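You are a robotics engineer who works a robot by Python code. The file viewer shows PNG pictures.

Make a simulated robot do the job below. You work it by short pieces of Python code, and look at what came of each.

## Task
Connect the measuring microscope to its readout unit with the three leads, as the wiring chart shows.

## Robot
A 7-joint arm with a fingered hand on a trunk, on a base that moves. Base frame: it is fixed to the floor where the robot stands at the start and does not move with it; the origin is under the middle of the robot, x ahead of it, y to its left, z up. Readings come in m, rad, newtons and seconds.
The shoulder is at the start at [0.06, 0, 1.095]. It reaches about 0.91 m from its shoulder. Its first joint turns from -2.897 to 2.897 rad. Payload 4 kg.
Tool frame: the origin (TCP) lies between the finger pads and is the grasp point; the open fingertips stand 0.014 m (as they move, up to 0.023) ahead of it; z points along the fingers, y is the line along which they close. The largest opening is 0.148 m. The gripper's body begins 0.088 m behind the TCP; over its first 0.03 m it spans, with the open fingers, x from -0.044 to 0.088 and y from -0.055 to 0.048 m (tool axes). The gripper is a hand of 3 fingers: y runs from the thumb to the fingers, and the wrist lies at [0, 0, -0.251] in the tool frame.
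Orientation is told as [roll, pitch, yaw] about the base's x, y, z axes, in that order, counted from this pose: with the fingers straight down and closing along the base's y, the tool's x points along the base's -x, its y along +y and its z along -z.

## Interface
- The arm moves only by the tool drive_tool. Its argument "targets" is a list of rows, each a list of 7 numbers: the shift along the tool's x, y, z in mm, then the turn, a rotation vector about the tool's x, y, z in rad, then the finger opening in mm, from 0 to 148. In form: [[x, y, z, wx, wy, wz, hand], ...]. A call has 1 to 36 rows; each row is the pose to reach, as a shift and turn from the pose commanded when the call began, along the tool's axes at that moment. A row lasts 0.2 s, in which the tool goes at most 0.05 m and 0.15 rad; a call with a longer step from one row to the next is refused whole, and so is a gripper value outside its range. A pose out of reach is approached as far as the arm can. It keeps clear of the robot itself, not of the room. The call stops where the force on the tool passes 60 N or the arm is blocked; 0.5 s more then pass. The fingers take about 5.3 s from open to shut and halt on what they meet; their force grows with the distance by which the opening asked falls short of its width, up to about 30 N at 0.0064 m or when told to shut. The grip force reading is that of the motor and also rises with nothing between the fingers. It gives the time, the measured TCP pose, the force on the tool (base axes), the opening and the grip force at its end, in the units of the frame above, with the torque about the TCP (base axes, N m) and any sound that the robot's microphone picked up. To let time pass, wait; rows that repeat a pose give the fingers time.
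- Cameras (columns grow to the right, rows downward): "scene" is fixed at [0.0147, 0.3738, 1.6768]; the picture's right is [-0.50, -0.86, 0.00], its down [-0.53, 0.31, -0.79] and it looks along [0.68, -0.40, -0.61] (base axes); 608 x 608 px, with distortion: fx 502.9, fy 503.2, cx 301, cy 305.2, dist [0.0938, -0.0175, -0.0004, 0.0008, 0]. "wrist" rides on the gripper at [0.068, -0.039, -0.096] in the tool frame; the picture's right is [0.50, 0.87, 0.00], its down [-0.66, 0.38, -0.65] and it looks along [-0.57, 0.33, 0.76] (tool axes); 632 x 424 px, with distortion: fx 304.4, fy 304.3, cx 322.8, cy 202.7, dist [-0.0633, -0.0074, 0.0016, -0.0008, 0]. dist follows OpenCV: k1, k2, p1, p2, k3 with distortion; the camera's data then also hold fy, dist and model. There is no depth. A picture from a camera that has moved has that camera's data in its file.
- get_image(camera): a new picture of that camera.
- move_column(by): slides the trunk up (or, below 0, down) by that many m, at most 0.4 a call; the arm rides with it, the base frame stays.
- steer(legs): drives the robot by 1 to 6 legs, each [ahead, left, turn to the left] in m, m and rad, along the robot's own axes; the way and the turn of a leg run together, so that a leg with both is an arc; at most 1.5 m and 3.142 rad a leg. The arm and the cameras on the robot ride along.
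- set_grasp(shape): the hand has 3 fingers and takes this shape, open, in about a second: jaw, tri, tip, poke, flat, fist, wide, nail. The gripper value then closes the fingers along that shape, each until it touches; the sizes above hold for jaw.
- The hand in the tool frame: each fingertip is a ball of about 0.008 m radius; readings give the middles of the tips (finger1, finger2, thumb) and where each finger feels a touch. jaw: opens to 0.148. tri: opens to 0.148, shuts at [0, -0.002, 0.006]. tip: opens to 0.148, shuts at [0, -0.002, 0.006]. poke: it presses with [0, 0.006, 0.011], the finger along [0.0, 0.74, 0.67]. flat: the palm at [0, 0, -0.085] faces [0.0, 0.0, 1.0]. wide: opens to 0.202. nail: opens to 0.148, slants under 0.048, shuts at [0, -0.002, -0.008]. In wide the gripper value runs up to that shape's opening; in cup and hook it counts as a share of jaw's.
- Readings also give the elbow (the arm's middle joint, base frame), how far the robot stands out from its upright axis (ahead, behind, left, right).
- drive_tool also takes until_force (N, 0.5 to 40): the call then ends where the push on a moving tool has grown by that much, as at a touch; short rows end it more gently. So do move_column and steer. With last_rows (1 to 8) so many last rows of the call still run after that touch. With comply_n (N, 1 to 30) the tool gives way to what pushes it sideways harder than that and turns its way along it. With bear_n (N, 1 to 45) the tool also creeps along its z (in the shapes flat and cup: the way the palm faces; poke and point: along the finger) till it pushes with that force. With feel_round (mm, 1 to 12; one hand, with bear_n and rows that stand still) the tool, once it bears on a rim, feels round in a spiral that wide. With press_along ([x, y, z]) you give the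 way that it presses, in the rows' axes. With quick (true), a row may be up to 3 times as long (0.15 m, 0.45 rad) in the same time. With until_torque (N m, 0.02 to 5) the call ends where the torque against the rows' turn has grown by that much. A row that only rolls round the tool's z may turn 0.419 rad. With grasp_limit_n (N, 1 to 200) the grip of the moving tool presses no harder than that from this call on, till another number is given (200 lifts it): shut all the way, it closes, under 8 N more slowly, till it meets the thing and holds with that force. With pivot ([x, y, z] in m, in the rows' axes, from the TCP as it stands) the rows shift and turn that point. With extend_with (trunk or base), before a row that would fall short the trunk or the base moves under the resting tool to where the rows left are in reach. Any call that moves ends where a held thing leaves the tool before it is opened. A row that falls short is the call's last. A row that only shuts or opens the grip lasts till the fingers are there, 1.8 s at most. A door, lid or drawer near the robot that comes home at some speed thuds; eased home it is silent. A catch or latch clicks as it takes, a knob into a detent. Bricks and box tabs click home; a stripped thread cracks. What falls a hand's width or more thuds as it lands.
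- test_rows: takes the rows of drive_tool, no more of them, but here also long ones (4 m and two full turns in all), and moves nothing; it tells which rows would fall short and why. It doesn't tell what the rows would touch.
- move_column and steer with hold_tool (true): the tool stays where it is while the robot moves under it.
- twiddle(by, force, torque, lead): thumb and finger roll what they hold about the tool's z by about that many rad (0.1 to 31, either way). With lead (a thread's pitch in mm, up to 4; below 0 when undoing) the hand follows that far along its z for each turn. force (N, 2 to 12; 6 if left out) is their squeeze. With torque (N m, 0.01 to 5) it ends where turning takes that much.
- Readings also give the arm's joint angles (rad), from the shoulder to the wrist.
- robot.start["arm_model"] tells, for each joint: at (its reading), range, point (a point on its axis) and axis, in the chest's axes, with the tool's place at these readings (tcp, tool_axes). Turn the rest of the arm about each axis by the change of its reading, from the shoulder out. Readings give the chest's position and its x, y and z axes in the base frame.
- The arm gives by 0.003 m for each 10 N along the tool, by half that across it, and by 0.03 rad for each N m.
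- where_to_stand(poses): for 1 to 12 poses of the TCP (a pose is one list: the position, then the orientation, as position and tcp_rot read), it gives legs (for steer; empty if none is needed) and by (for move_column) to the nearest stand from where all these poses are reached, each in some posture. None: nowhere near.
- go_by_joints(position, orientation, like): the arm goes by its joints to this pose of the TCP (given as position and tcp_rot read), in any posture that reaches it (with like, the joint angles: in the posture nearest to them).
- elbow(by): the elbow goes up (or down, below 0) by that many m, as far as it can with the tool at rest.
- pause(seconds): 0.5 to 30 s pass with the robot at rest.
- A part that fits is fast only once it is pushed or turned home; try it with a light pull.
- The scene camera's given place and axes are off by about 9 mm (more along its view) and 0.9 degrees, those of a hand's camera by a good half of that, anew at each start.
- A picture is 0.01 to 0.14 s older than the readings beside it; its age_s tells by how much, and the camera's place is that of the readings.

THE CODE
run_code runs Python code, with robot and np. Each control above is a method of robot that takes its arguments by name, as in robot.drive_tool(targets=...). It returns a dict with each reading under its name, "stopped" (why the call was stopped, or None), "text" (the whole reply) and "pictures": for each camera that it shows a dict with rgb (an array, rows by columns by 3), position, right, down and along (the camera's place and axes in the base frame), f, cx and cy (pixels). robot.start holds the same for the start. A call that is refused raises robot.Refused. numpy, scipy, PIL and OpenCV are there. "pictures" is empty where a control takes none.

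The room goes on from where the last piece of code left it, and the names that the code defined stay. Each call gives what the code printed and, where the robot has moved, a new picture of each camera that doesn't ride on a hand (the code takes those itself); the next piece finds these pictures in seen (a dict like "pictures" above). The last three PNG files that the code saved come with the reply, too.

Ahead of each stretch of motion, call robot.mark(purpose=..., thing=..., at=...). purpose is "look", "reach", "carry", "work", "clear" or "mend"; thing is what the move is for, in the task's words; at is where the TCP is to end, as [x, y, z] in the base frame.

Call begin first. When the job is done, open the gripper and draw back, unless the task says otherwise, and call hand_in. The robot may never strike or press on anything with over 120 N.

Request:
begin()

```text
The code runs in /workdir/runs/start0.
t: 0.0
position: [0.2616, -0.2175, 1.2479]
tcp_rot: [0.001, 0.0, 0.001]
ft_force: [-0.5, -0.6, -0.7]
torque: [0.0, 0.03, 0.0]
grip_width: 0.1479
grip_force: 0.0
shape: jaw
fingertips: [[0.0709, 0.0411, 0.0055], [-0.071, 0.0412, 0.007], [-0.0008, -0.0816, 0.0059]]
joint angles: [-0.019, -0.234, -0.656, 1.653, -0.143, 1.674, -2.21]
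elbow: [0.0126, -0.0226, 1.4302]
trunk travel left (down, up): [-0.53, 0.06]
robot x, y, heading: [-0.0017, 0.0031, 0.004]
stands out: [0.345, 0.285, 0.319, 0.308]
chest position: [0.0003, 0.0005, 1.0944]
chest axes: [[1.0, 0.0, 0.0], [0.0, 1.0, 0.0], [0.0, 0.0, 1.0]]
at 0 s; pictures: scene
```

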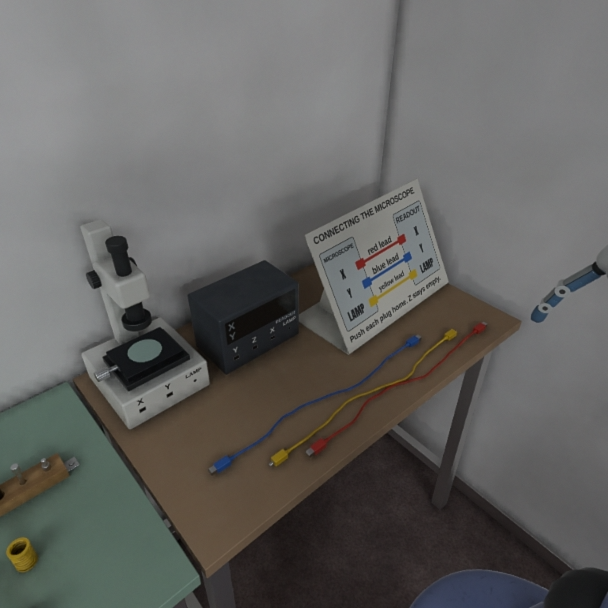

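```python
from PIL import Image
import cv2, json
print(robot.start.keys())
print(robot.start['text'])
print(robot.start['arm_model'])
s=robot.get_image(camera='scene')['pictures']['scene']
w=robot.get_image(camera='wrist')['pictures']['wrist']
for p in (s,w): print({k:v for k,v in p.items() if k!='rgb'})
def crop(p,box,sc,name):
    im=Image.fromarray(p['rgb'] if isinstance(p,dict) else p).crop(box)
    im=im.resize((int(im.width*sc),int(im.height*sc)),Image.BICUBIC); im.save(name)
crop(s,(70,200,330,440),4,'a.png')
crop(s,(280,160,520,400),4,'b.png')
crop(w,(0,0,632,424),2,'c.png')
```

```text
dict_keys(['stopped', 'text', 't', 'position', 'tcp_rot', 'ft_force', 'torque', 'grip_width', 'grip_force', 'shape', 'fingertips', 'joint angles', 'elbow', 'trunk travel left (down, up)', 'robot x, y, heading', 'stands out', 'chest position', 'chest axes', 'pictures', 'arm_model'])
t: 0.0
position: [0.2616, -0.2175, 1.2479]
tcp_rot: [0.001, 0.0, 0.001]
ft_force: [-0.5, -0.6, -0.7]
torque: [0.0, 0.03, 0.0]
grip_width: 0.1479
grip_force: 0.0
shape: jaw
fingertips: [[0.0709, 0.0411, 0.0055], [-0.071, 0.0412, 0.007], [-0.0008, -0.0816, 0.0059]]
joint angles: [-0.019, -0.234, -0.656, 1.653, -0.143, 1.674, -2.21]
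elbow: [0.0126, -0.0226, 1.4302]
trunk travel left (down, up): [-0.53, 0.06]
robot x, y, heading: [-0.0017, 0.0031, 0.004]
stands out: [0.345, 0.285, 0.319, 0.308]
chest position: [0.0003, 0.0005, 1.0944]
chest axes: [[1.0, 0.0, 0.0], [0.0, 1.0, 0.0], [0.0, 0.0, 1.0]]
{'at': [-0.01955, -0.23387, -0.65642, 1.65265, -0.14259, 1.67447, -2.20924], 'range': [[-2.86234, 2.86234], [-1.46608, 2.05949], [-2.56563, 2.56563], [0.03491, 2.56563], [-2.86234, 2.86234], [-2.00713, 2.00713], [-3.00197, 3.00197]], 'point': [[0.06, 0.0, -0.1617], [0.06, 0.0, 0.0002], [0.0366, -0.0005, 0.0984], [0.0106, -0.0233, 0.3343], [0.0872, -0.0866, 0.381], [0.2628, -0.2169, 0.4038], [0.2628, -0.2169, 0.3338]], 'axis': [[0.0, 0.0, -1.0], [-0.0196, 0.9998, 0.0], [-0.2317, -0.0046, 0.9728], [0.578, 0.8037, 0.1415], [0.7987, -0.5927, 0.1035], [0.5959, 0.8031, 0.0001], [0.0, 0.0001, -1.0]], 'slides': [False, False, False, False, False, False, False], 'tcp': [0.2628, -0.2169, 0.1531], 'tool_axes': [[-1.0, 0.0, 0.0], [0.0, 1.0, 0.0001], [0.0, 0.0001, -1.0]]}
{'position': array([0.0147, 0.3738, 1.6768]), 'right': array([-0.5022, -0.8647,  0.    ]), 'down': array([-0.5279,  0.3066, -0.792 ]), 'along': array([ 0.6849, -0.3978, -0.6105]), 'f': 502.9, 'cx': 301.0, 'cy': 305.2, 'fy': 503.2, 'dist': array([ 0.0938, -0.0175, -0.0004,  0.0008,  0.    ]), 'model': 'radial', 'age_s': 0.035}
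{'position': array([ 0.1933, -0.257 ,  1.3442]), 'right': array([-5.015e-01,  8.651e-01,  1.000e-04]), 'down': array([0.6543, 0.3792, 0.6543]), 'along': array([ 0.566 ,  0.3282, -0.7563]), 'f': 304.4, 'cx': 322.8, 'cy': 202.7, 'fy': 304.3, 'dist': array([-0.0633, -0.0074,  0.0016, -0.0008,  0.    ]), 'model': 'radial', 'age_s': 0.031}
at 0 s; pictures: a.png, b.png, c.png
```

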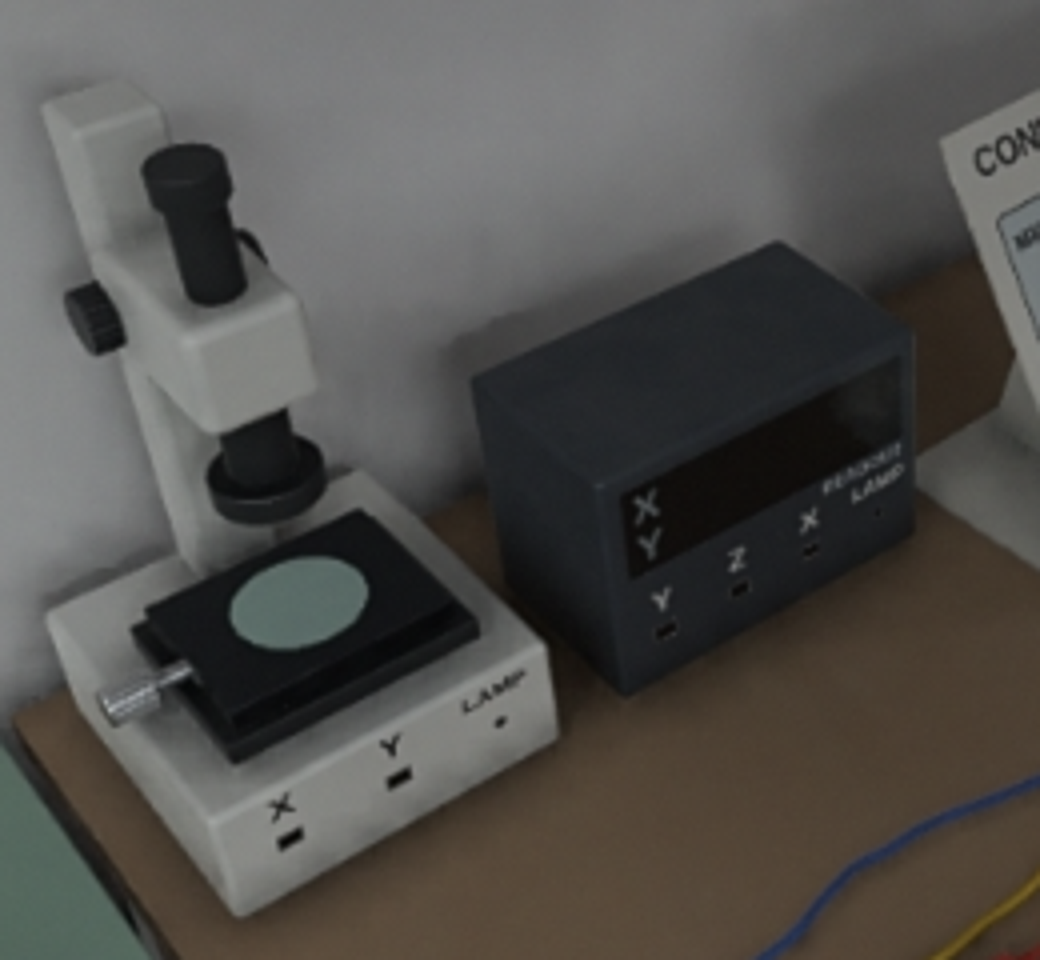

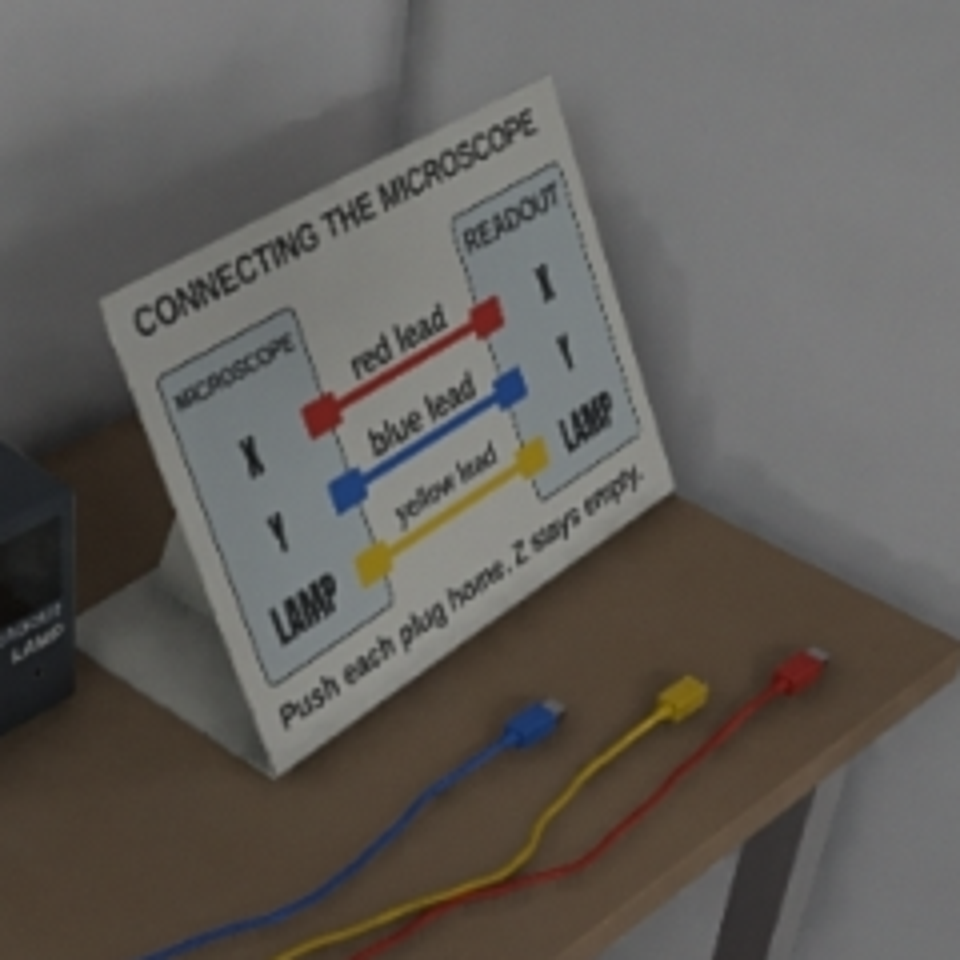

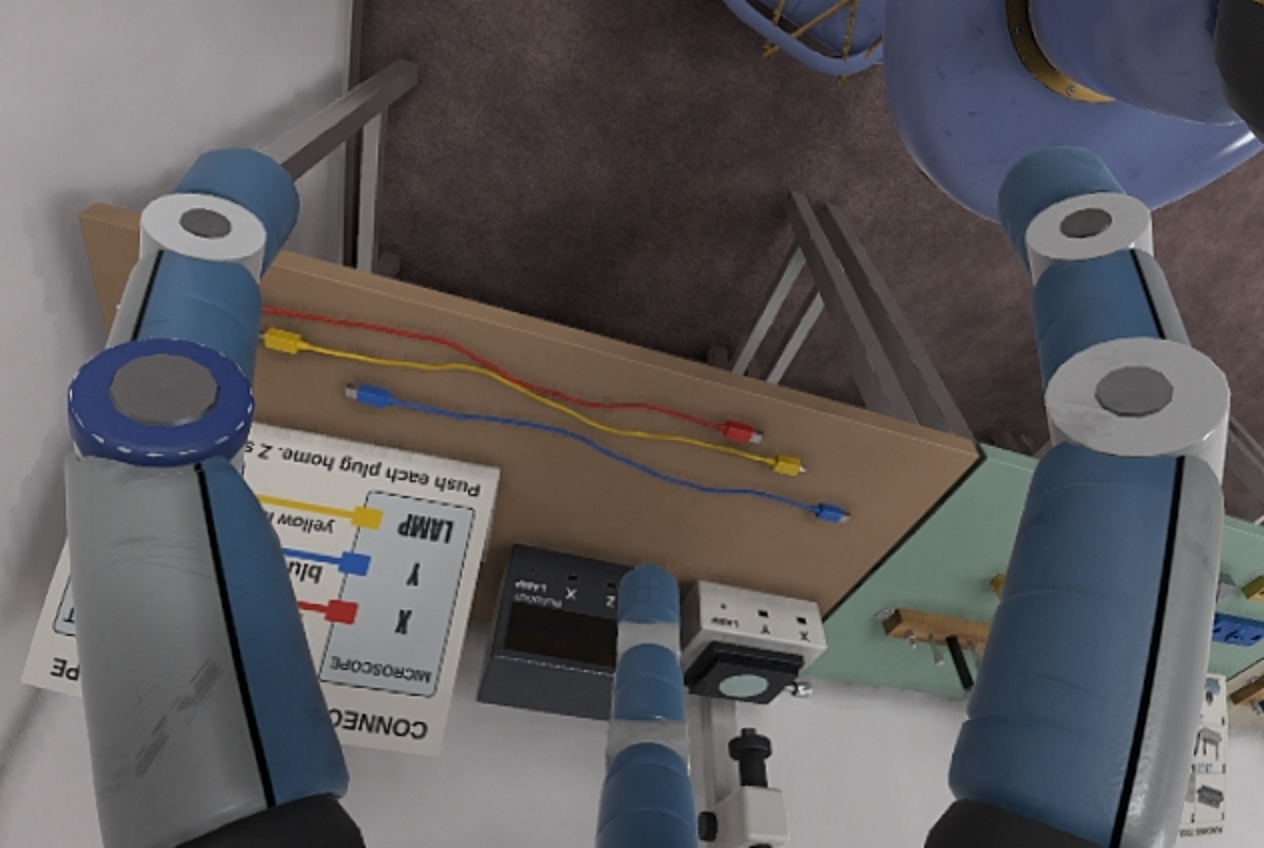

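```python
from scipy.spatial.transform import Rotation as Rot
def K(p): return np.array([[p['f'],0,p['cx']],[0,p.get('fy',p['f']),p['cy']],[0,0,1.]])
def Rc(p):
    R=np.array([p['right'],p['down'],p['along']]).T
    U,_,V=np.linalg.svd(R); return U@V
def ray(p,uv):
    n=cv2.undistortPointsIter(np.array([[uv]],float),K(p),np.array(p['dist'],float),None,None,(3,100,1e-9))[0,0]
    d=Rc(p)@np.array([n[0],n[1],1]); return np.array(p['position']),d/np.linalg.norm(d)
def proj(p,X):
    X=np.atleast_2d(np.array(X,float)); Y=(X-p['position'])@Rc(p)
    return cv2.projectPoints(Y,np.zeros(3),np.zeros(3),K(p),np.array(p['dist'],float))[0][:,0]
def onz(p,uv,z):
    o,d=ray(p,uv); return o+d*(z-o[2])/d[2]
def tri(obs):
    A=np.zeros((3,3));b=np.zeros(3)
    for p,uv in obs:
        o,d=ray(p,uv);M=np.eye(3)-np.outer(d,d);A+=M;b+=M@o
    X=np.linalg.solve(A,b)
    return X,[np.round(proj(p,X)[0]-uv,1) for p,uv in obs]
def avg(cam,n=6):
    ps=[robot.get_image(camera=cam)['pictures'][cam] for i in range(n)]
    p=dict(ps[-1]); p['rgb']=np.mean([q['rgb'] for q in ps],0).round().astype(np.uint8); return p
from PIL import ImageDraw
def gcrop(p,box,sc,name,gain=1.0,step=10,pts=None):
    a=p['rgb'] if isinstance(p,dict) else p
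    a=(255*np.clip(a/255.,0,1)**(1/gain)).astype(np.uint8)
    im=Image.fromarray(a).crop(box)
    im=im.resize((int(im.width*sc),int(im.height*sc)),Image.BICUBIC)
    d=ImageDraw.Draw(im)
    for x in range((box[0]//step+1)*step,box[2],step):
        X=(x-box[0]+.5)*sc; d.line([X,0,X,8],fill=(255,255,0)); d.text((X+2,8),str(x),fill=(255,255,0))
    for y in range((box[1]//step+1)*step,box[3],step):
        Y=(y-box[1]+.5)*sc; d.line([0,Y,8,Y],fill=(255,255,0)); d.text((10,Y-5),str(y),fill=(255,255,0))
    if pts is not None:
        for u,v in pts:
            X=(u-box[0]+.5)*sc;Y=(v-box[1]+.5)*sc
            d.line([X-4,Y,X+4,Y],fill=(0,255,0));d.line([X,Y-4,X,Y+4],fill=(0,255,0))
    if name: im.save(name)
    return im
np.set_printoptions(precision=4,suppress=True,linewidth=150)
s0=s;w0=w
P={'blueL':((222,464),(415,256.5)),'yelL':((280,457),(393.5,232)),'redL':((319,446),(369,216)),'blueR':((412.5,340.5),(187,197.5)),'yelR':((451,334),(141,170.5)),
'mX':((142,409.5),(400.5,310)),'mY':((169.3,394),(381.2,306.5)),'mL':((194.8,380),(361.5,303)),'rX':((272.3,337),(286,288.5)),'rL':((289,327.5),(266,285)),
'tabL':((206,571),(490,222.5)),'tabR':((521,321),(40,107)),'chart':((349,354),(249,233.5))}
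for k,(a,b) in P.items(): print(k,*tri([(s,a),(w,b)]))
gcrop(s,(195,420,345,490),7,'a.png',1.3)
gcrop(s,(390,310,500,360),9,'b.png',1.3)
gcrop(w,(340,195,440,275),10,'c.png',1.3)
```

```text
blueL [0.572  0.2181 0.8823] [array([-0.4, -1.5]), array([ 0.5, -1. ])]
yelL [0.5315 0.1198 0.882 ] [array([-0.5, -1.4]), array([ 0.6, -1.1])]
redL [0.5174 0.0442 0.8822] [array([-0.8, -2.1]), array([ 0.9, -1.7])]
blueR [ 0.6517 -0.2974  0.8907] [array([-0.2, -0.9]), array([ 0.6, -0.9])]
yelR [ 0.6225 -0.387   0.896 ] [array([-0.3, -1.5]), array([ 1.2, -1.6])]
mX [0.7435 0.3093 0.912 ] [array([-0.2, -1. ]), array([ 0.3, -0.7])]
mY [0.755  0.2513 0.9122] [array([-0.1, -0.9]), array([ 0.3, -0.6])]
mL [0.7652 0.1938 0.913 ] [array([-0.1, -0.9]), array([ 0.3, -0.7])]
rX [ 0.8036 -0.0078  0.9131] [array([-0.1, -0.8]), array([ 0.4, -0.6])]
rL [ 0.8133 -0.0571  0.9139] [array([-0.1, -0.8]), array([ 0.5, -0.7])]
tabL [0.4162 0.3096 0.8637] [array([0.5, 1.3]), array([-0.4,  0.8])]
tabR [ 0.5741 -0.5621  0.8979] [array([-0.3, -1.4]), array([ 1.4, -1.7])]
chart [ 0.699  -0.1514  0.8782] [array([-0.2, -1.1]), array([ 0.7, -1. ])]
at 0 s; pictures: a.png, b.png, c.png
```

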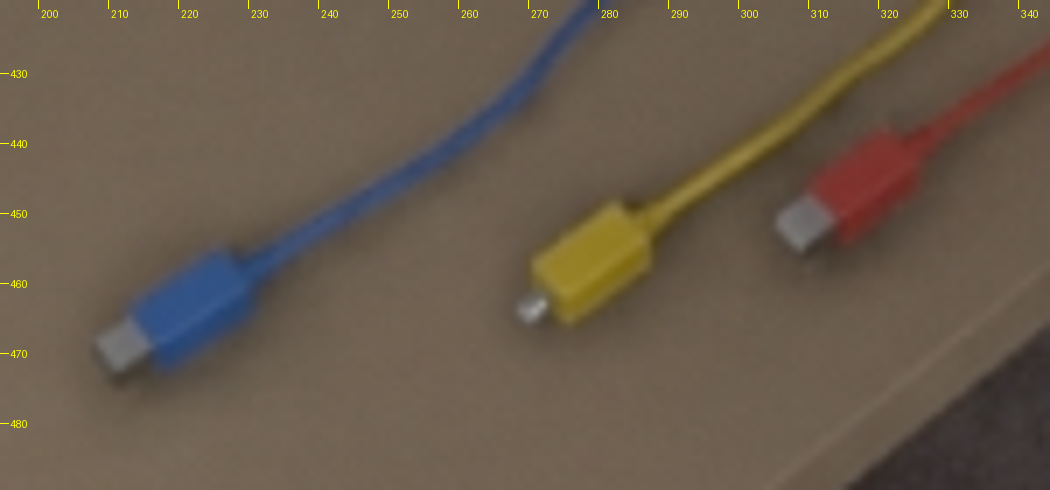

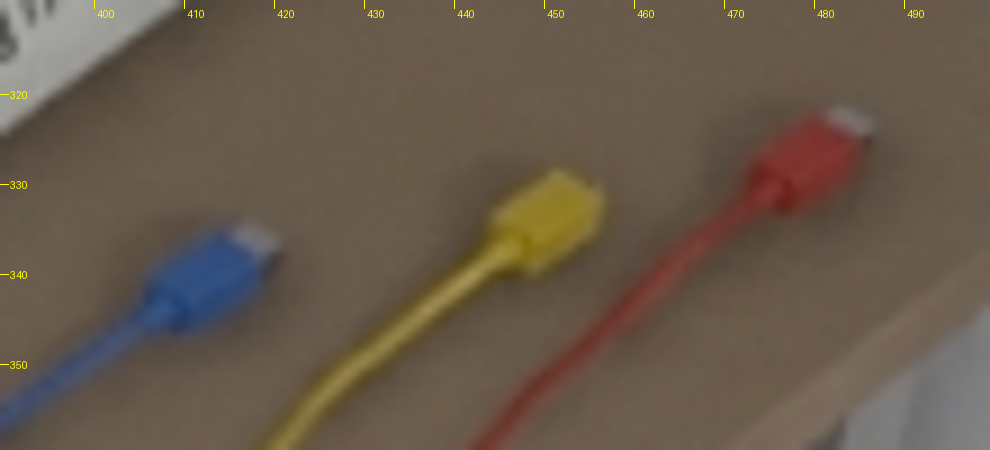

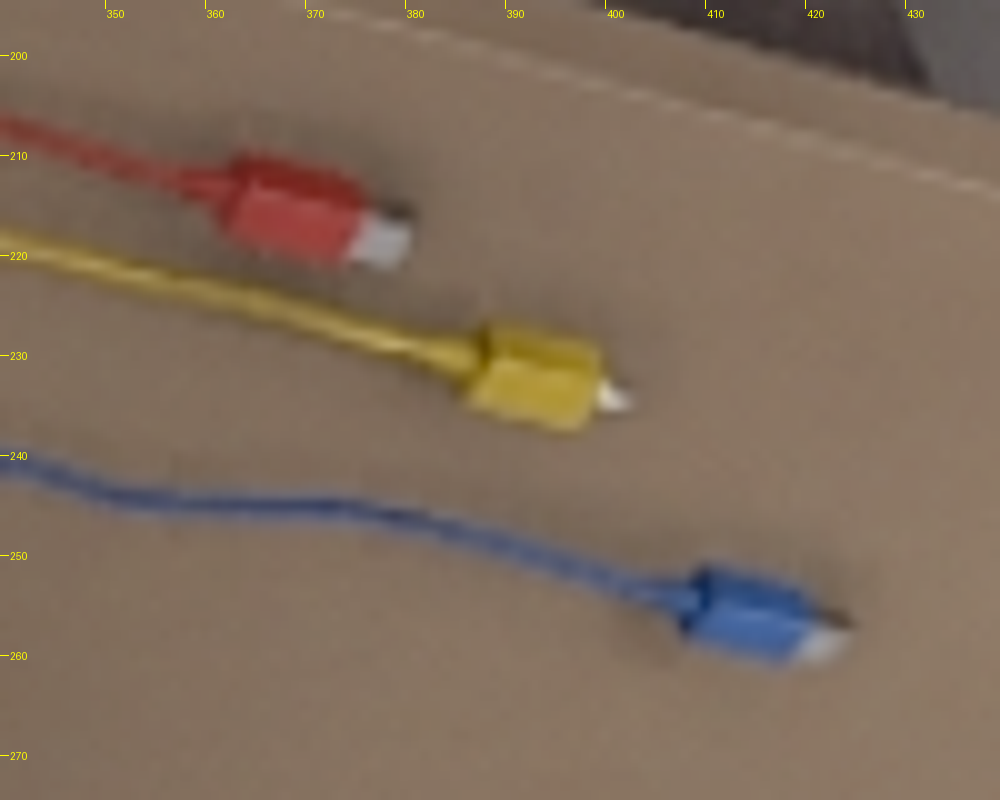

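```python
s0=avg('scene',8); w0=avg('wrist',8)
c=[onz(s0,uv,0.888) for uv in [(213,463),(225.5,455),(230,462),(217.5,470),(207.5,469),(211.5,473)]]
print(np.array(c)); print([np.linalg.norm(c[i]-c[(i+1)%4]) for i in range(4)])
# finger joints in tool frame
wt=dict(w0); wt.update(position=np.array([0.068,-0.039,-0.096]),right=[0.5,0.866,0],down=[-0.655,0.378,-0.654],along=[-0.566,0.327,0.756])
def onplane(p,uv,n,d0):
    o,d=ray(p,uv); n=np.array(n,float); return o+d*(d0-n@o)/(n@d)
for uv in [(81,194),(102,111)]:
    for off in (0.009,0.012): print(uv,off,onplane(wt,uv,[1,0,0],off))
print(proj(wt,robot.start['fingertips']))
gcrop(w0,(0,0,632,424),2,'a.png',1.2,50,proj(wt,robot.start['fingertips']))
gcrop(s0,(500,220,608,340),8,'b.png',1.3)
gcrop(s0,(110,300,310,440),6,'c.png',1.6)
```

```text
[[0.5749 0.2329 0.888 ]
 [0.5791 0.2068 0.888 ]
 [0.5612 0.2057 0.888 ]
 [0.5574 0.2314 0.888 ]
 [0.5684 0.246  0.888 ]
 [0.5572 0.2429 0.888 ]]
[np.float64(0.026434793080027795), np.float64(0.01793760812223318), np.float64(0.02607095774853509), np.float64(0.017634475420001183)]
(81, 194) 0.009 [ 0.009  -0.0639 -0.0484]
(81, 194) 0.012 [ 0.012  -0.0626 -0.0508]
(102, 111) 0.009 [ 0.009 -0.075 -0.019]
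(102, 111) 0.012 [ 0.012  -0.0732 -0.0229]
[[525.7556  94.0382]
 [322.6804 292.2075]
 [119.1041  95.4532]]
at 0 s; pictures: a.png, b.png, c.png
```

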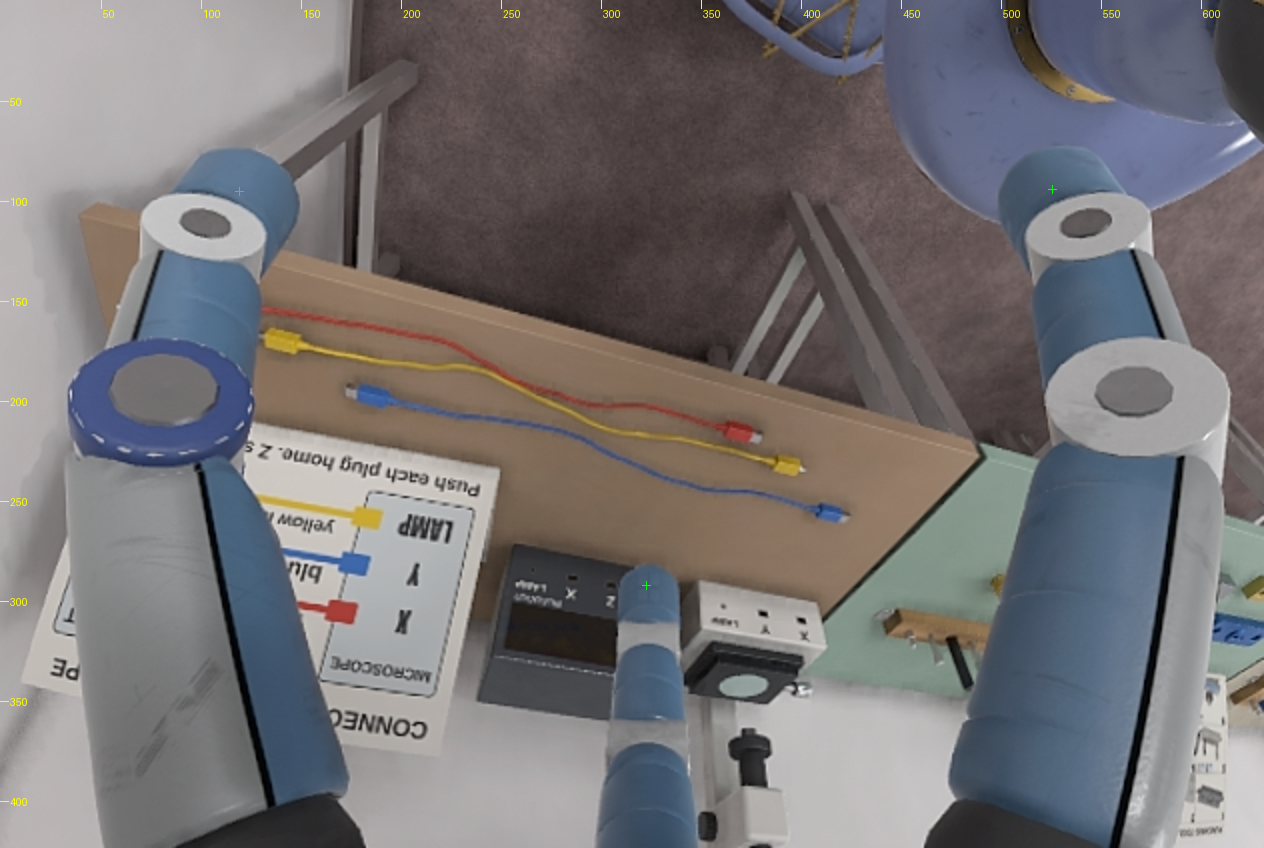

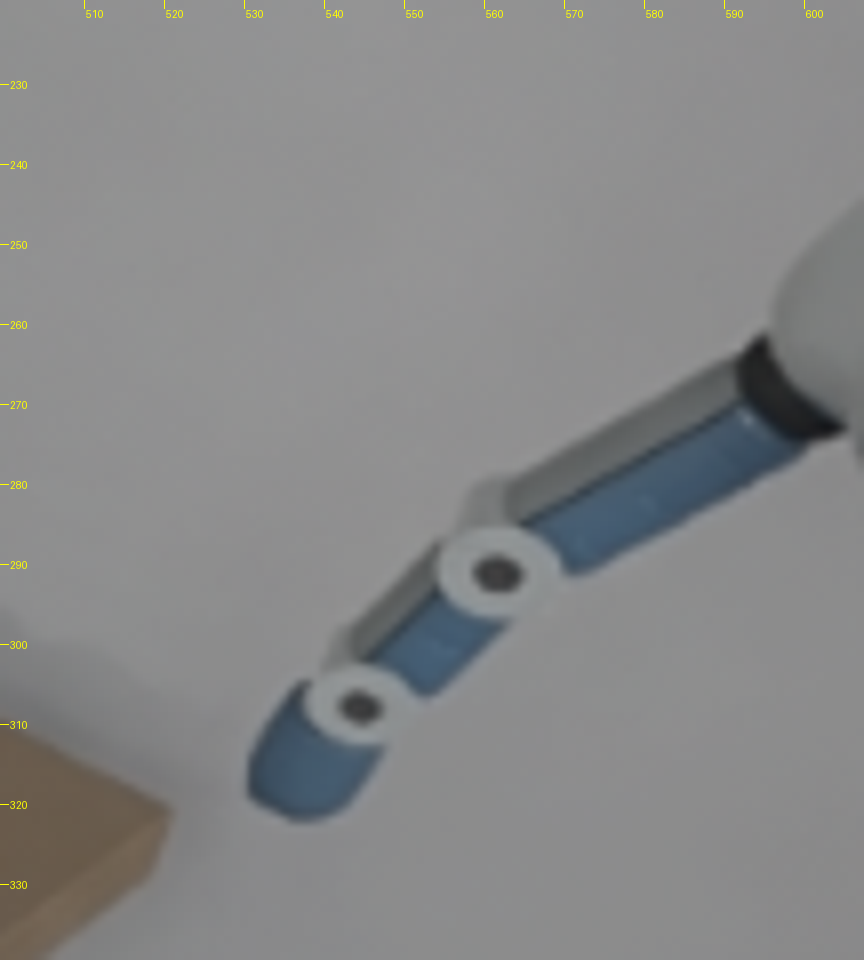

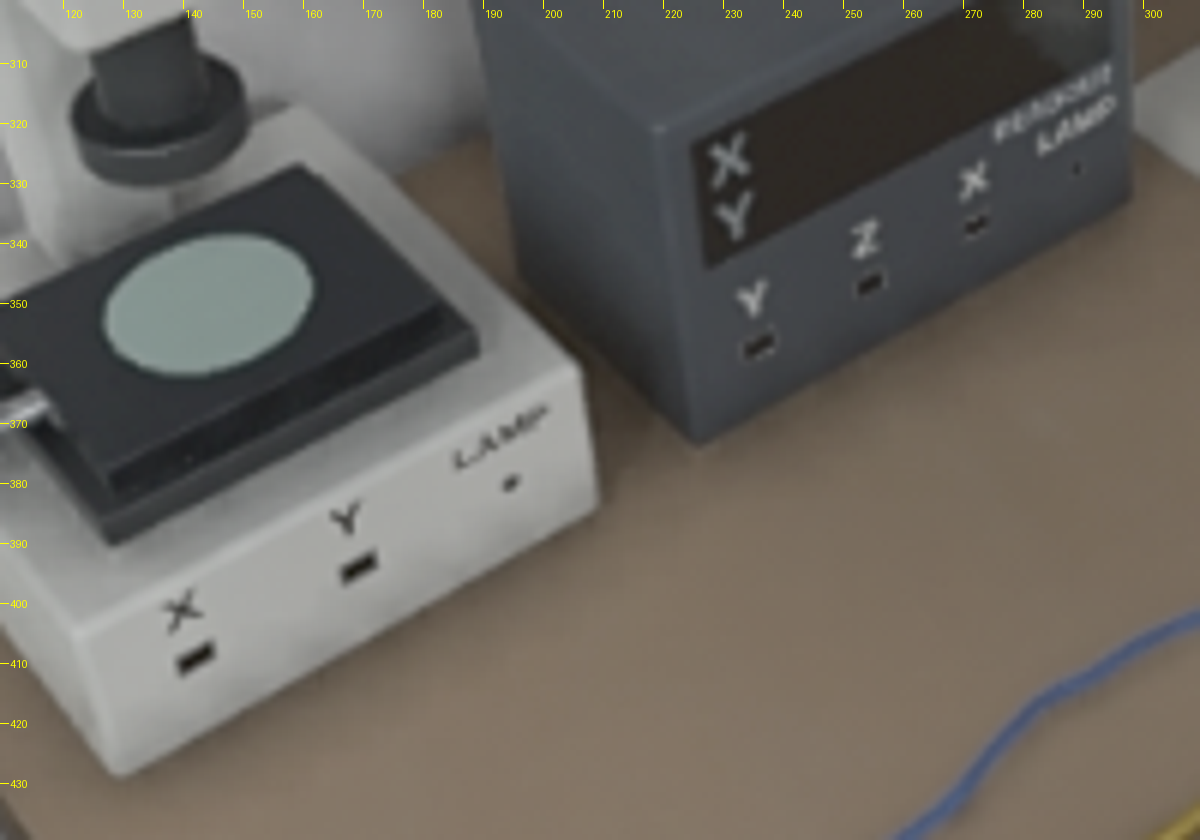

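```python
from scipy.spatial.transform import Slerp
from scipy.interpolate import CubicSpline, PchipInterpolator
R0=np.diag([-1.,1,-1])
def Rof(r): return Rot.from_euler('xyz',r['tcp_rot']).as_matrix()@R0
def rpy(R): return Rot.from_matrix(R@R0.T).as_euler('xyz')
tT=np.array([np.sqrt(3)/2,.5,0]); lT=np.array([.5,-np.sqrt(3)/2,0]); zT=np.array([0,0,1.])
UP=np.array([0,0,1.])
def fl(yaw):
    a=np.radians(yaw); return np.array([np.cos(a),np.sin(a),0]),np.array([-np.sin(a),np.cos(a),0])
def Rg(yaw,th=50):
    f,l=fl(yaw); th=np.radians(th)
    z=np.sin(th)*f-np.cos(th)*UP; t=np.cos(th)*f+np.sin(th)*UP
    return np.array([t,l,z]).T@np.array([tT,lT,zT])
class S: pass
st=S(); st.r=robot.start; st.p=np.array(robot.start['position']); st.R=Rof(robot.start); st.g=148.
LOG=[]
def torows(poses):
    return [list(map(float,np.r_[st.R.T@(p-st.p)*1000,Rot.from_matrix(st.R.T@R).as_rotvec(),g])) for p,R,g in poses]
def path(wps,v=0.035,wv=0.11,nmin=2,g=None):
    # wps: list of (p,R); smooth path from the commanded pose
    Ps=np.array([st.p]+[w[0] for w in wps]); Rs=Rot.from_matrix([st.R]+[w[1] for w in wps])
    d=[max(np.linalg.norm(Ps[i+1]-Ps[i])/v,(Rs[i].inv()*Rs[i+1]).magnitude()/wv,1e-3) for i in range(len(wps))]
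    T=np.r_[0,np.cumsum(d)]; n=max(nmin,int(np.ceil(T[-1]*1.25)))
    cs=PchipInterpolator(T,Ps); sl=Slerp(T,Rs)
    u=(np.arange(n)+.5)/n; vel=np.minimum(1,np.minimum(u,1-u)/0.2); ss=np.cumsum(vel)/vel.sum()
    g=st.g if g is None else g
    return [(cs(min(s_*T[-1],T[-1])),sl(min(s_*T[-1],T[-1])).as_matrix(),st.g+(g-st.g)*(i+1)/n) for i,s_ in enumerate(ss)]
def run(poses,show=True,**kw):
    r=robot.drive_tool(targets=torows(poses),**kw); st.r=r; LOG.append(r)
    if r['stopped'] or any(k in kw for k in('bear_n','comply_n')):
        st.p=np.array(r['position']); st.R=Rof(r)
    else: st.p=np.array(poses[-1][0]); st.R=poses[-1][1]
    st.g=poses[-1][2]
    if show: print(r['text']); print('meas-cmd',(np.array(r['position'])-poses[-1][0])*1000,Rot.from_matrix(Rof(r)@poses[-1][1].T).as_rotvec())
    return r
VIEWS={}
def snap(name,n=6):
    p=avg('wrist',n); p['tp']=np.array(st.r['position']); p['tR']=Rof(st.r); p['cp']=st.p.copy(); p['cR']=st.R.copy(); p['tips']=np.array(st.r['fingertips']); VIEWS[name]=p; return p
snap('v0')
print(np.linalg.det(Rg(100)))
seq=[((0.575,0.18,0.98),Rg(100),44),((0.572,0.21,0.90),Rg(100),44),((0.65,0.24,0.95),Rg(50),44),((0.73,0.25,0.925),Rg(11),44),((0.72,0.31,0.925),Rg(11),44),((0.6,0.1,1.0),Rg(60),44),((0.52,0.04,0.9),Rg(100),44)]
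print(robot.test_rows(targets=torows([(np.array(a),b,c) for a,b,c in seq]))['text'])
seq=seq[:4]+[((0.62,0,1.0),Rg(-35),44),((0.65,-0.28,0.9),Rg(-80),44),((0.68,-0.1,0.97),Rg(-35),44),((0.77,0.09,0.925),Rg(11),44),((0.8,-0.06,0.925),Rg(11),44)]
print(robot.test_rows(targets=torows([(np.array(a),b,c) for a,b,c in seq]))['text'])
```

```text
0.9999999999999998
every row is in reach
fingertips at the last pose, as now bent (base frame): [[0.512, 0.097, 0.959], [0.595, 0.031, 0.864], [0.455, 0.006, 0.864]]
would fall short: row 5, 6, 7, 8, 9 (row 5: joint 1, 2 at its end (1 is at the shoulder); short by 0.175 m and 3.456 rad; another posture of the arm reaches the last pose; with extend_with the robot looks for a place from which the rows are in reach)
fingertips at the last pose, as now bent (base frame): [[0.858, -0.049, 0.984], [0.793, -0.134, 0.89], [0.767, 0.005, 0.89]]
at 0 s; pictures: scene
```

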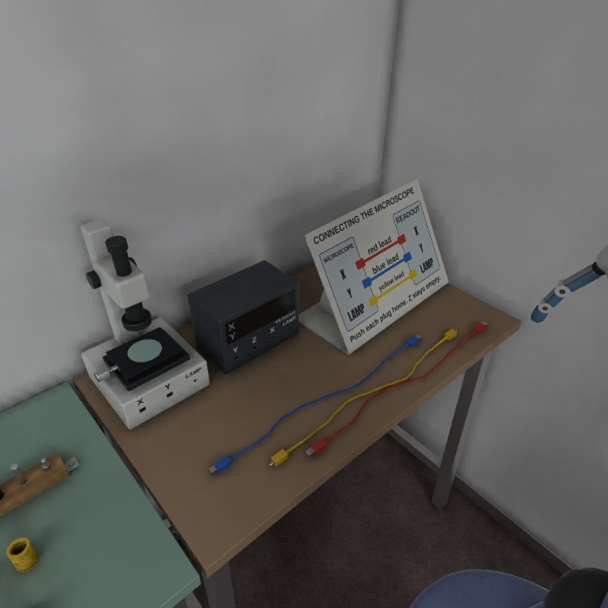

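```python
robot.mark(purpose='reach',thing='blue lead, microscope-end plug',at=[0.572,0.212,0.895])
r=run(path([(np.array([0.53,0.12,1.04]),Rg(110,40))],g=60))
p=snap('v1'); gcrop(p,(0,0,632,424),2,'a.png',1.2,50)
```

```text
t: 4.1
position: [0.5313, 0.1196, 1.0386]
tcp_rot: [0.397, 0.585, -0.575]
ft_force: [-0.3, 0.2, 0.9]
torque: [0.01, 0.01, -0.06]
grip_width: 0.0574
grip_force: 0.0
shape: jaw
fingertips: [[0.0302, 0.0169, 0.0048], [-0.0302, 0.0172, 0.0045], [0.0004, -0.0359, 0.0045]]
joint angles: [-0.175, 0.637, -0.351, 1.445, 0.803, 1.529, -1.246]
elbow: [0.2843, 0.0276, 1.3433]
joints allow a turn about the tool's z of: [4.363, -1.92]
trunk travel left (down, up): [-0.53, 0.06]
robot x, y, heading: [-0.0017, 0.0031, 0.004]
stands out: [0.643, 0.285, 0.319, 0.261]
chest position: [0.0005, 0.0006, 1.0947]
chest axes: [[1.0, 0.0, -0.0002], [0.0, 1.0, -0.0001], [0.0002, 0.0001, 1.0]]
meas-cmd [ 1.3 -0.4 -1.4] [-0.0031 -0.0044  0.001 ]
at 4 s; pictures: scene, a.png
```

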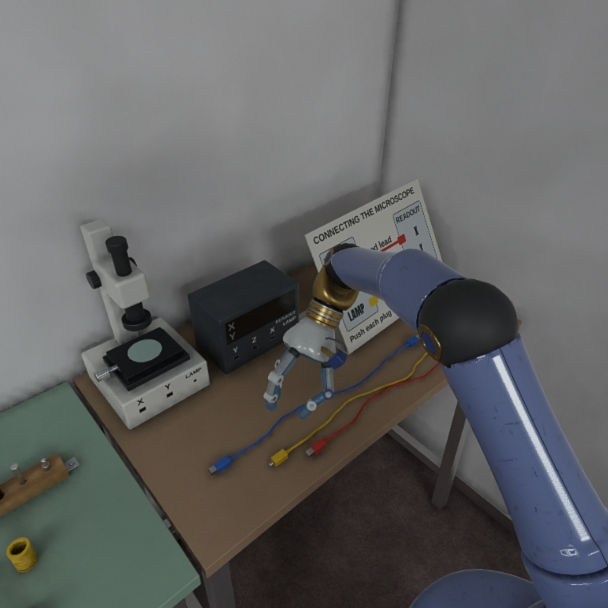

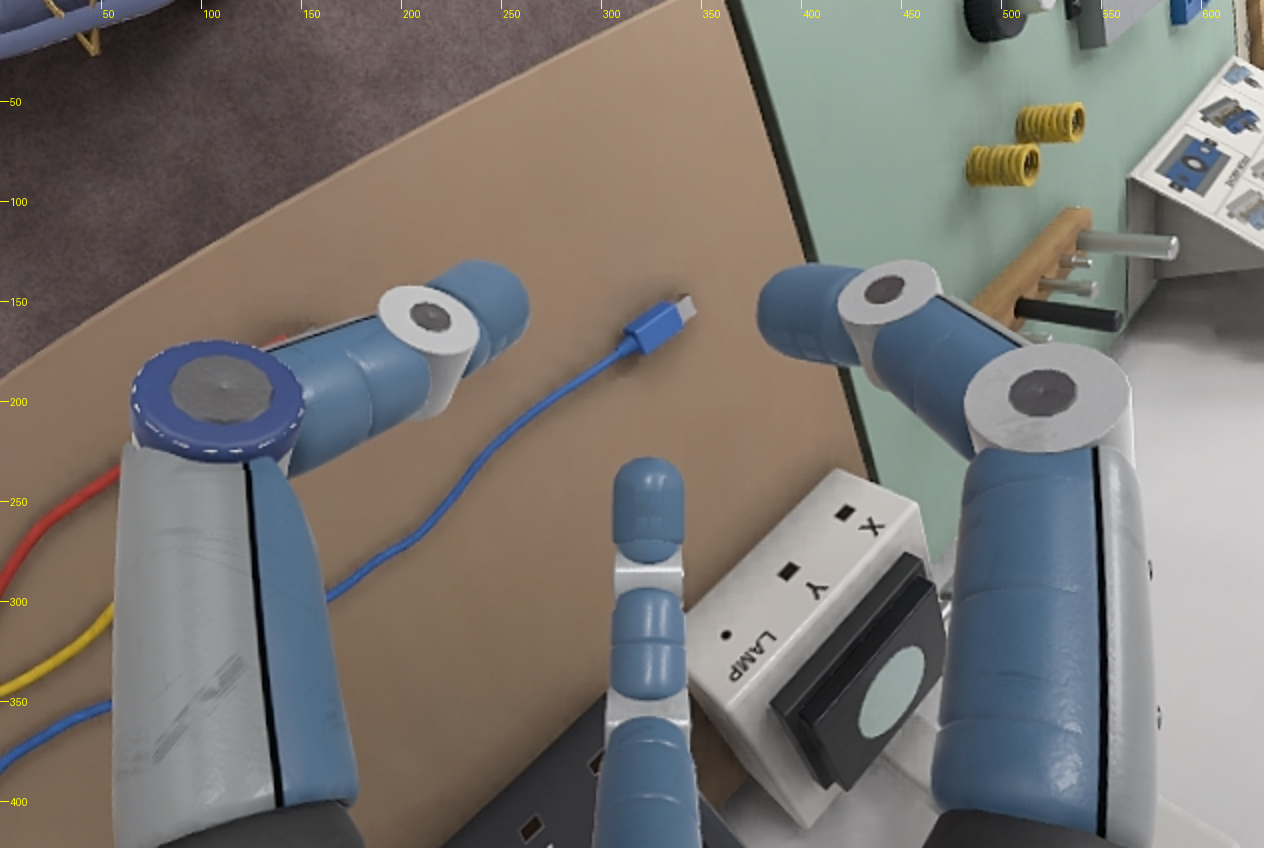

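```python
v1=VIEWS['v1']
gcrop(v1,(295,135,360,190),16,'a.png',1.2,5)
gcrop(v1,(335,225,485,360),7,'b.png',1.2,10)
gcrop(VIEWS['v0'],(335,280,425,340),12,'c.png',1.2,10)
print({k:v for k,v in v1.items() if k!='rgb'})
for v in VIEWS.values(): print(v['tR'].T@(v['position']-v['tp']), v['tR'].T@Rc(v))
```

```text
{'position': array([0.4783, 0.0665, 1.1363]), 'right': array([0.2393, 0.7968, 0.5549]), 'down': array([ 0.8579, -0.4412,  0.2635]), 'along': array([ 0.4547,  0.413 , -0.7891]), 'f': 304.4, 'cx': 322.8, 'cy': 202.7, 'fy': 304.3, 'dist': array([-0.0633, -0.0074,  0.0016, -0.0008,  0.    ]), 'model': 'radial', 'age_s': 0.029, 'tp': array([0.5313, 0.1196, 1.0386]), 'tR': array([[-0.6996,  0.6807, -0.2171],
       [ 0.4534,  0.6578,  0.6014],
       [ 0.5522,  0.3224, -0.7689]]), 'cp': array([0.53, 0.12, 1.04]), 'cR': array([[-0.6967,  0.6828, -0.2198],
       [ 0.4524,  0.6561,  0.604 ],
       [ 0.5567,  0.3214, -0.766 ]]), 'tips': array([[ 0.0302,  0.0169,  0.0048],
       [-0.0302,  0.0172,  0.0045],
       [ 0.0004, -0.0359,  0.0045]])}
[ 0.0683 -0.0393 -0.0963] [[ 0.5007 -0.6547 -0.5663]
 [ 0.8656  0.3792  0.3269]
 [ 0.0008 -0.6539  0.7566]]
[ 0.067  -0.0395 -0.0955] [[ 0.5002 -0.6547 -0.5666]
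 [ 0.8659  0.3787  0.3268]
 [ 0.0006 -0.6541  0.7564]]
at 4 s; pictures: a.png, b.png, c.png
```

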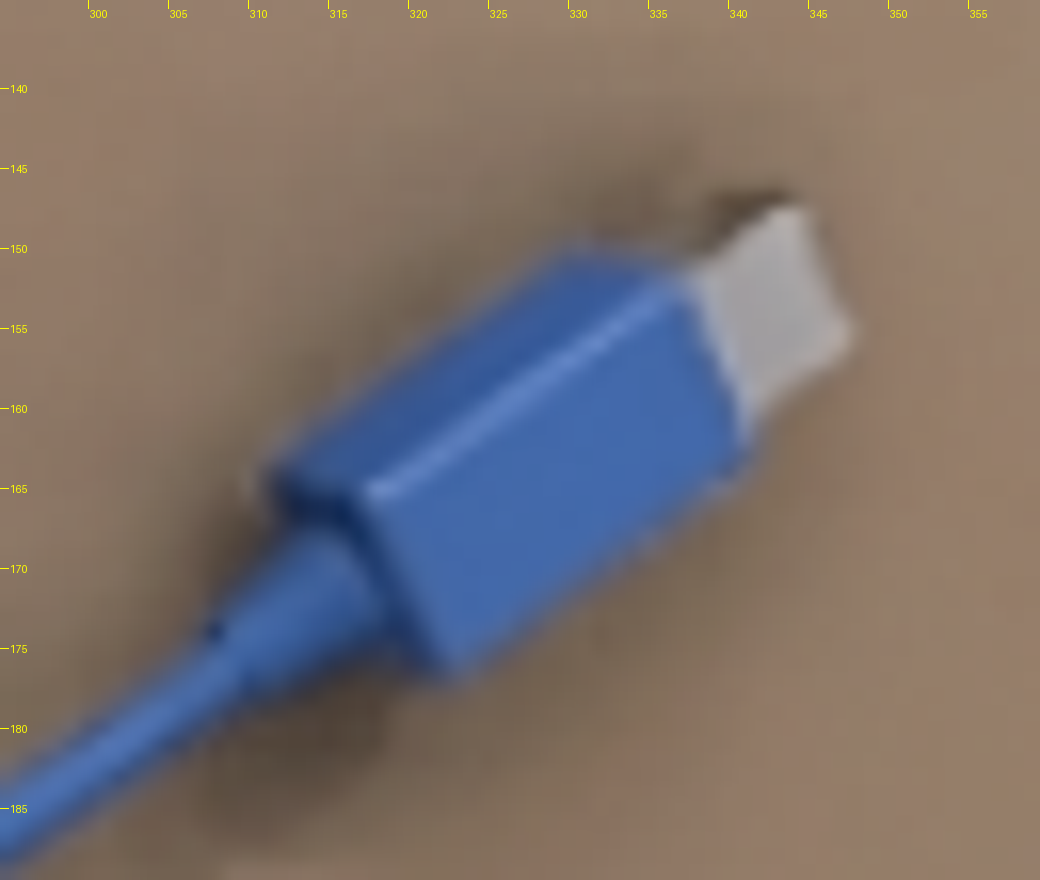

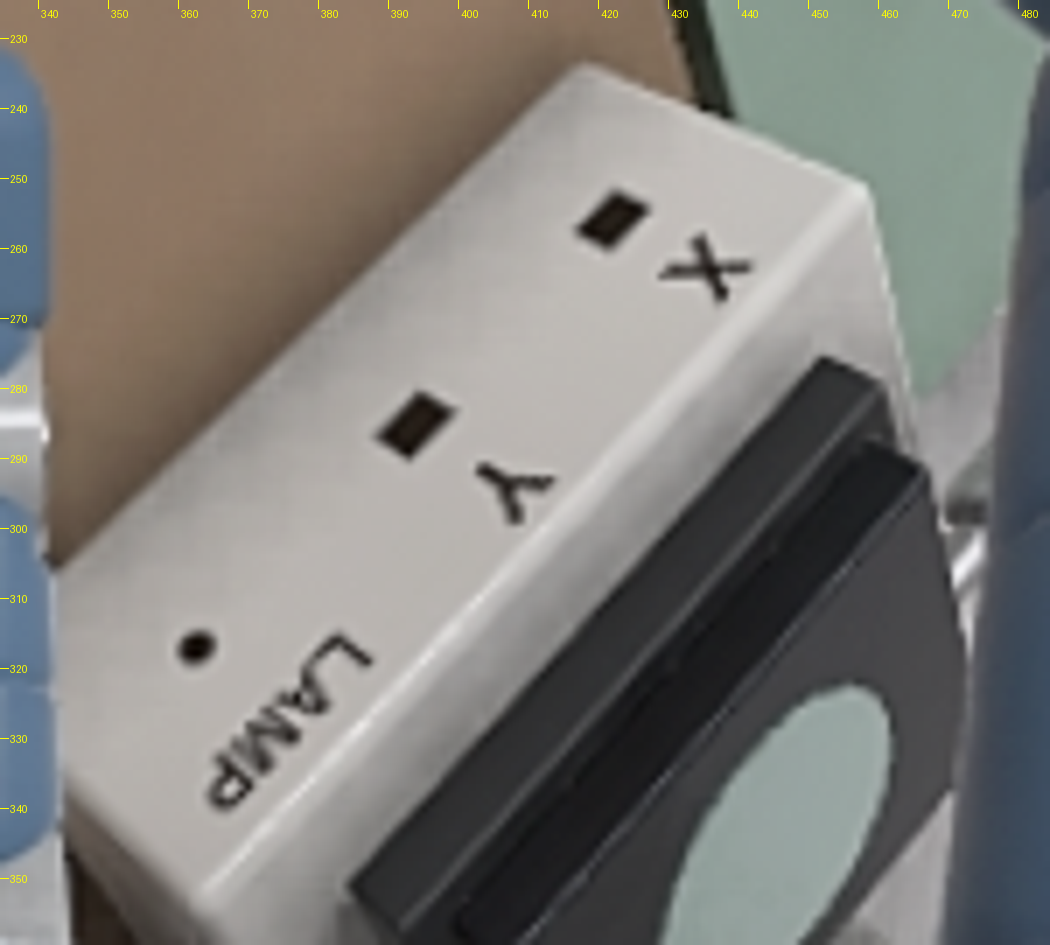

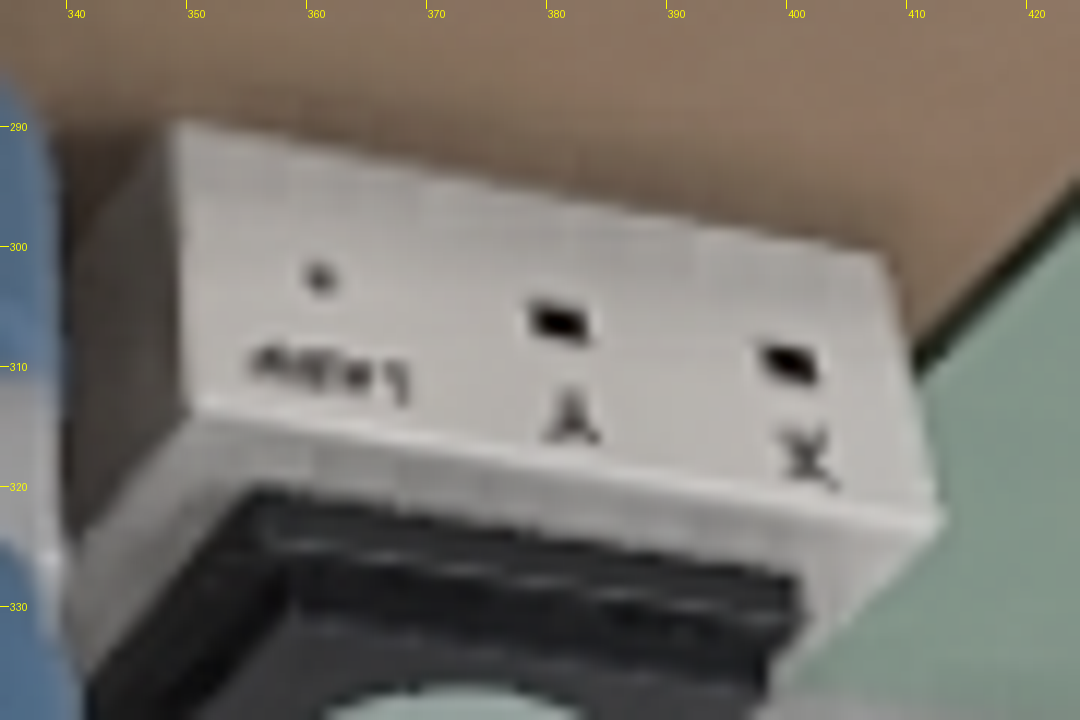

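```python
for i in range(3):
    g=robot.get_image(camera='wrist'); print(g.get('position'),g.get('tcp_rot'),g['pictures']['wrist']['position'],g.get('ft_force'),g.get('fingertips'))
def blob(p,uv,rad,dark=True):
    a=p['rgb'].astype(float).mean(2); u,v=uv
    for it in range(3):
        yy,xx=np.mgrid[int(v-rad-2):int(v+rad+3),int(u-rad-2):int(u+rad+3)]
        d=np.hypot(xx-u,yy-v); A=a[yy,xx]; bg=np.median(A[(d>rad-1)&(d<rad+1)])
        W=(bg-A)*(d<=rad); W=np.clip((W/W.max()-0.2)/0.6,0,1)
        u,v=(W*xx).sum()/W.sum(),(W*yy).sum()/W.sum()
    return np.array([u,v])
v0=VIEWS['v0']
OBS={}
for k,a,b,c in [('mX',(400,310),(422,256),(142,409)),('mY',(381,306),(394,285),(169,394)),('mL',(361,302.5),(362.5,317),(194.7,380))]:
    OBS[k]={'v0':blob(v0,a,4),'v1':blob(v1,b,7.5),'s':blob(s0,c,5)}
    print(k,OBS[k],*tri([(v0,OBS[k]['v0']),(v1,OBS[k]['v1'])]))
print(tri([(v0,(414.3,257.6)),(v1,(330,164.3))]))
print(tri([(v0,(408,300.5)),(v1,(418,233))]))
for z in (0.88,0.885):
    c=np.array([onz(v1,uv,z) for uv in [(317.3,165),(337.5,151.7),(341.8,163.5),(322.5,177.7),(344.5,147),(348,156)]])
    print(c,[np.linalg.norm(c[i]-c[(i+1)%4]) for i in range(4)], np.degrees(np.arctan2(*(c[1]+c[2]-c[0]-c[3])[[1,0]])))
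```

```text
None None [0.4783 0.0665 1.1363] None None
None None [0.4783 0.0665 1.1363] None None
None None [0.4783 0.0665 1.1363] None None
mX {'v0': array([400.3671, 309.8582]), 'v1': array([422.0154, 255.9877]), 's': array([142.1597, 409.2612])} [0.7107 0.2712 0.943 ] [array([-0.5,  0.9]), array([-1.1, -2. ])]
mY {'v0': array([381.1276, 306.4194]), 'v1': array([393.7912, 285.2365]), 's': array([169.3319, 394.1558])} [0.7432 0.2379 0.9254] [array([-0.2,  0.7]), array([-0.9, -1.3])]
mL {'v0': array([361.2176, 302.7525]), 'v1': array([362.6253, 317.0537]), 's': array([194.6935, 380.0787])} [0.7658 0.1913 0.9163] [array([-0.2,  0.6]), array([-0.8, -1.1])]
(array([0.5907, 0.2286, 0.8719]), [array([-1.6,  0.2]), array([ 1.5, -3.2])])
(array([0.7372, 0.3324, 0.8842]), [array([-1.2,  0.9]), array([-0.3, -3.1])])
[[0.5843 0.2062 0.88  ]
 [0.5807 0.2336 0.88  ]
 [0.595  0.2355 0.88  ]
 [0.5996 0.2082 0.88  ]
 [0.5793 0.2435 0.88  ]
 [0.5903 0.2454 0.88  ]] [np.float64(0.02763241473959946), np.float64(0.014446607263926582), np.float64(0.02767766947945871), np.float64(0.015448413386513373)] 98.53901609332272
[[0.5822 0.2035 0.885 ]
 [0.5787 0.2303 0.885 ]
 [0.5927 0.2322 0.885 ]
 [0.5972 0.2054 0.885 ]
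 [0.5773 0.2401 0.885 ]
 [0.5882 0.2419 0.885 ]] [np.float64(0.02709335085470676), np.float64(0.014164777235367647), np.float64(0.027137722747514515), np.float64(0.015147039734806082)] 98.5390160933229
at 4 s; pictures: none, as the robot has not moved
```

```python
s1=avg('scene',8)
tw=v1['tp']+v1['tips']@v1['tR'].T
def sph(p,C,r=0.008,n=24):
    d=C-p['position']; D=np.linalg.norm(d); d/=D; a=np.cross(d,UP); a/=np.linalg.norm(a); b=np.cross(d,a)
    return proj(p,[C+r*(np.cos(t)*a+np.sin(t)*b) for t in np.linspace(0,2*np.pi,n,endpoint=False)])
pts=np.vstack([sph(v1,c) for c in tw]+[proj(v1,tw)])
gcrop(v1,(190,110,460,290),5,'a.png',1.2,10,pts)
gcrop(s1,(250,330,360,430),10,'b.png',1.3,10,proj(s1,tw))
print(proj(v1,tw),proj(s1,tw),proj(s0,v0['tp']+v0['tips']@v0['tR'].T))
```

```text
[[402.847  149.7413]
 [323.9513 242.7293]
 [243.3199 148.6594]] [[264.9548 400.8233]
 [268.784  391.487 ]
 [295.7483 409.1454]] [[635.7084 376.3164]
 [531.5535 311.5596]
 [640.78   310.5508]]
at 4 s; pictures: a.png, b.png
```

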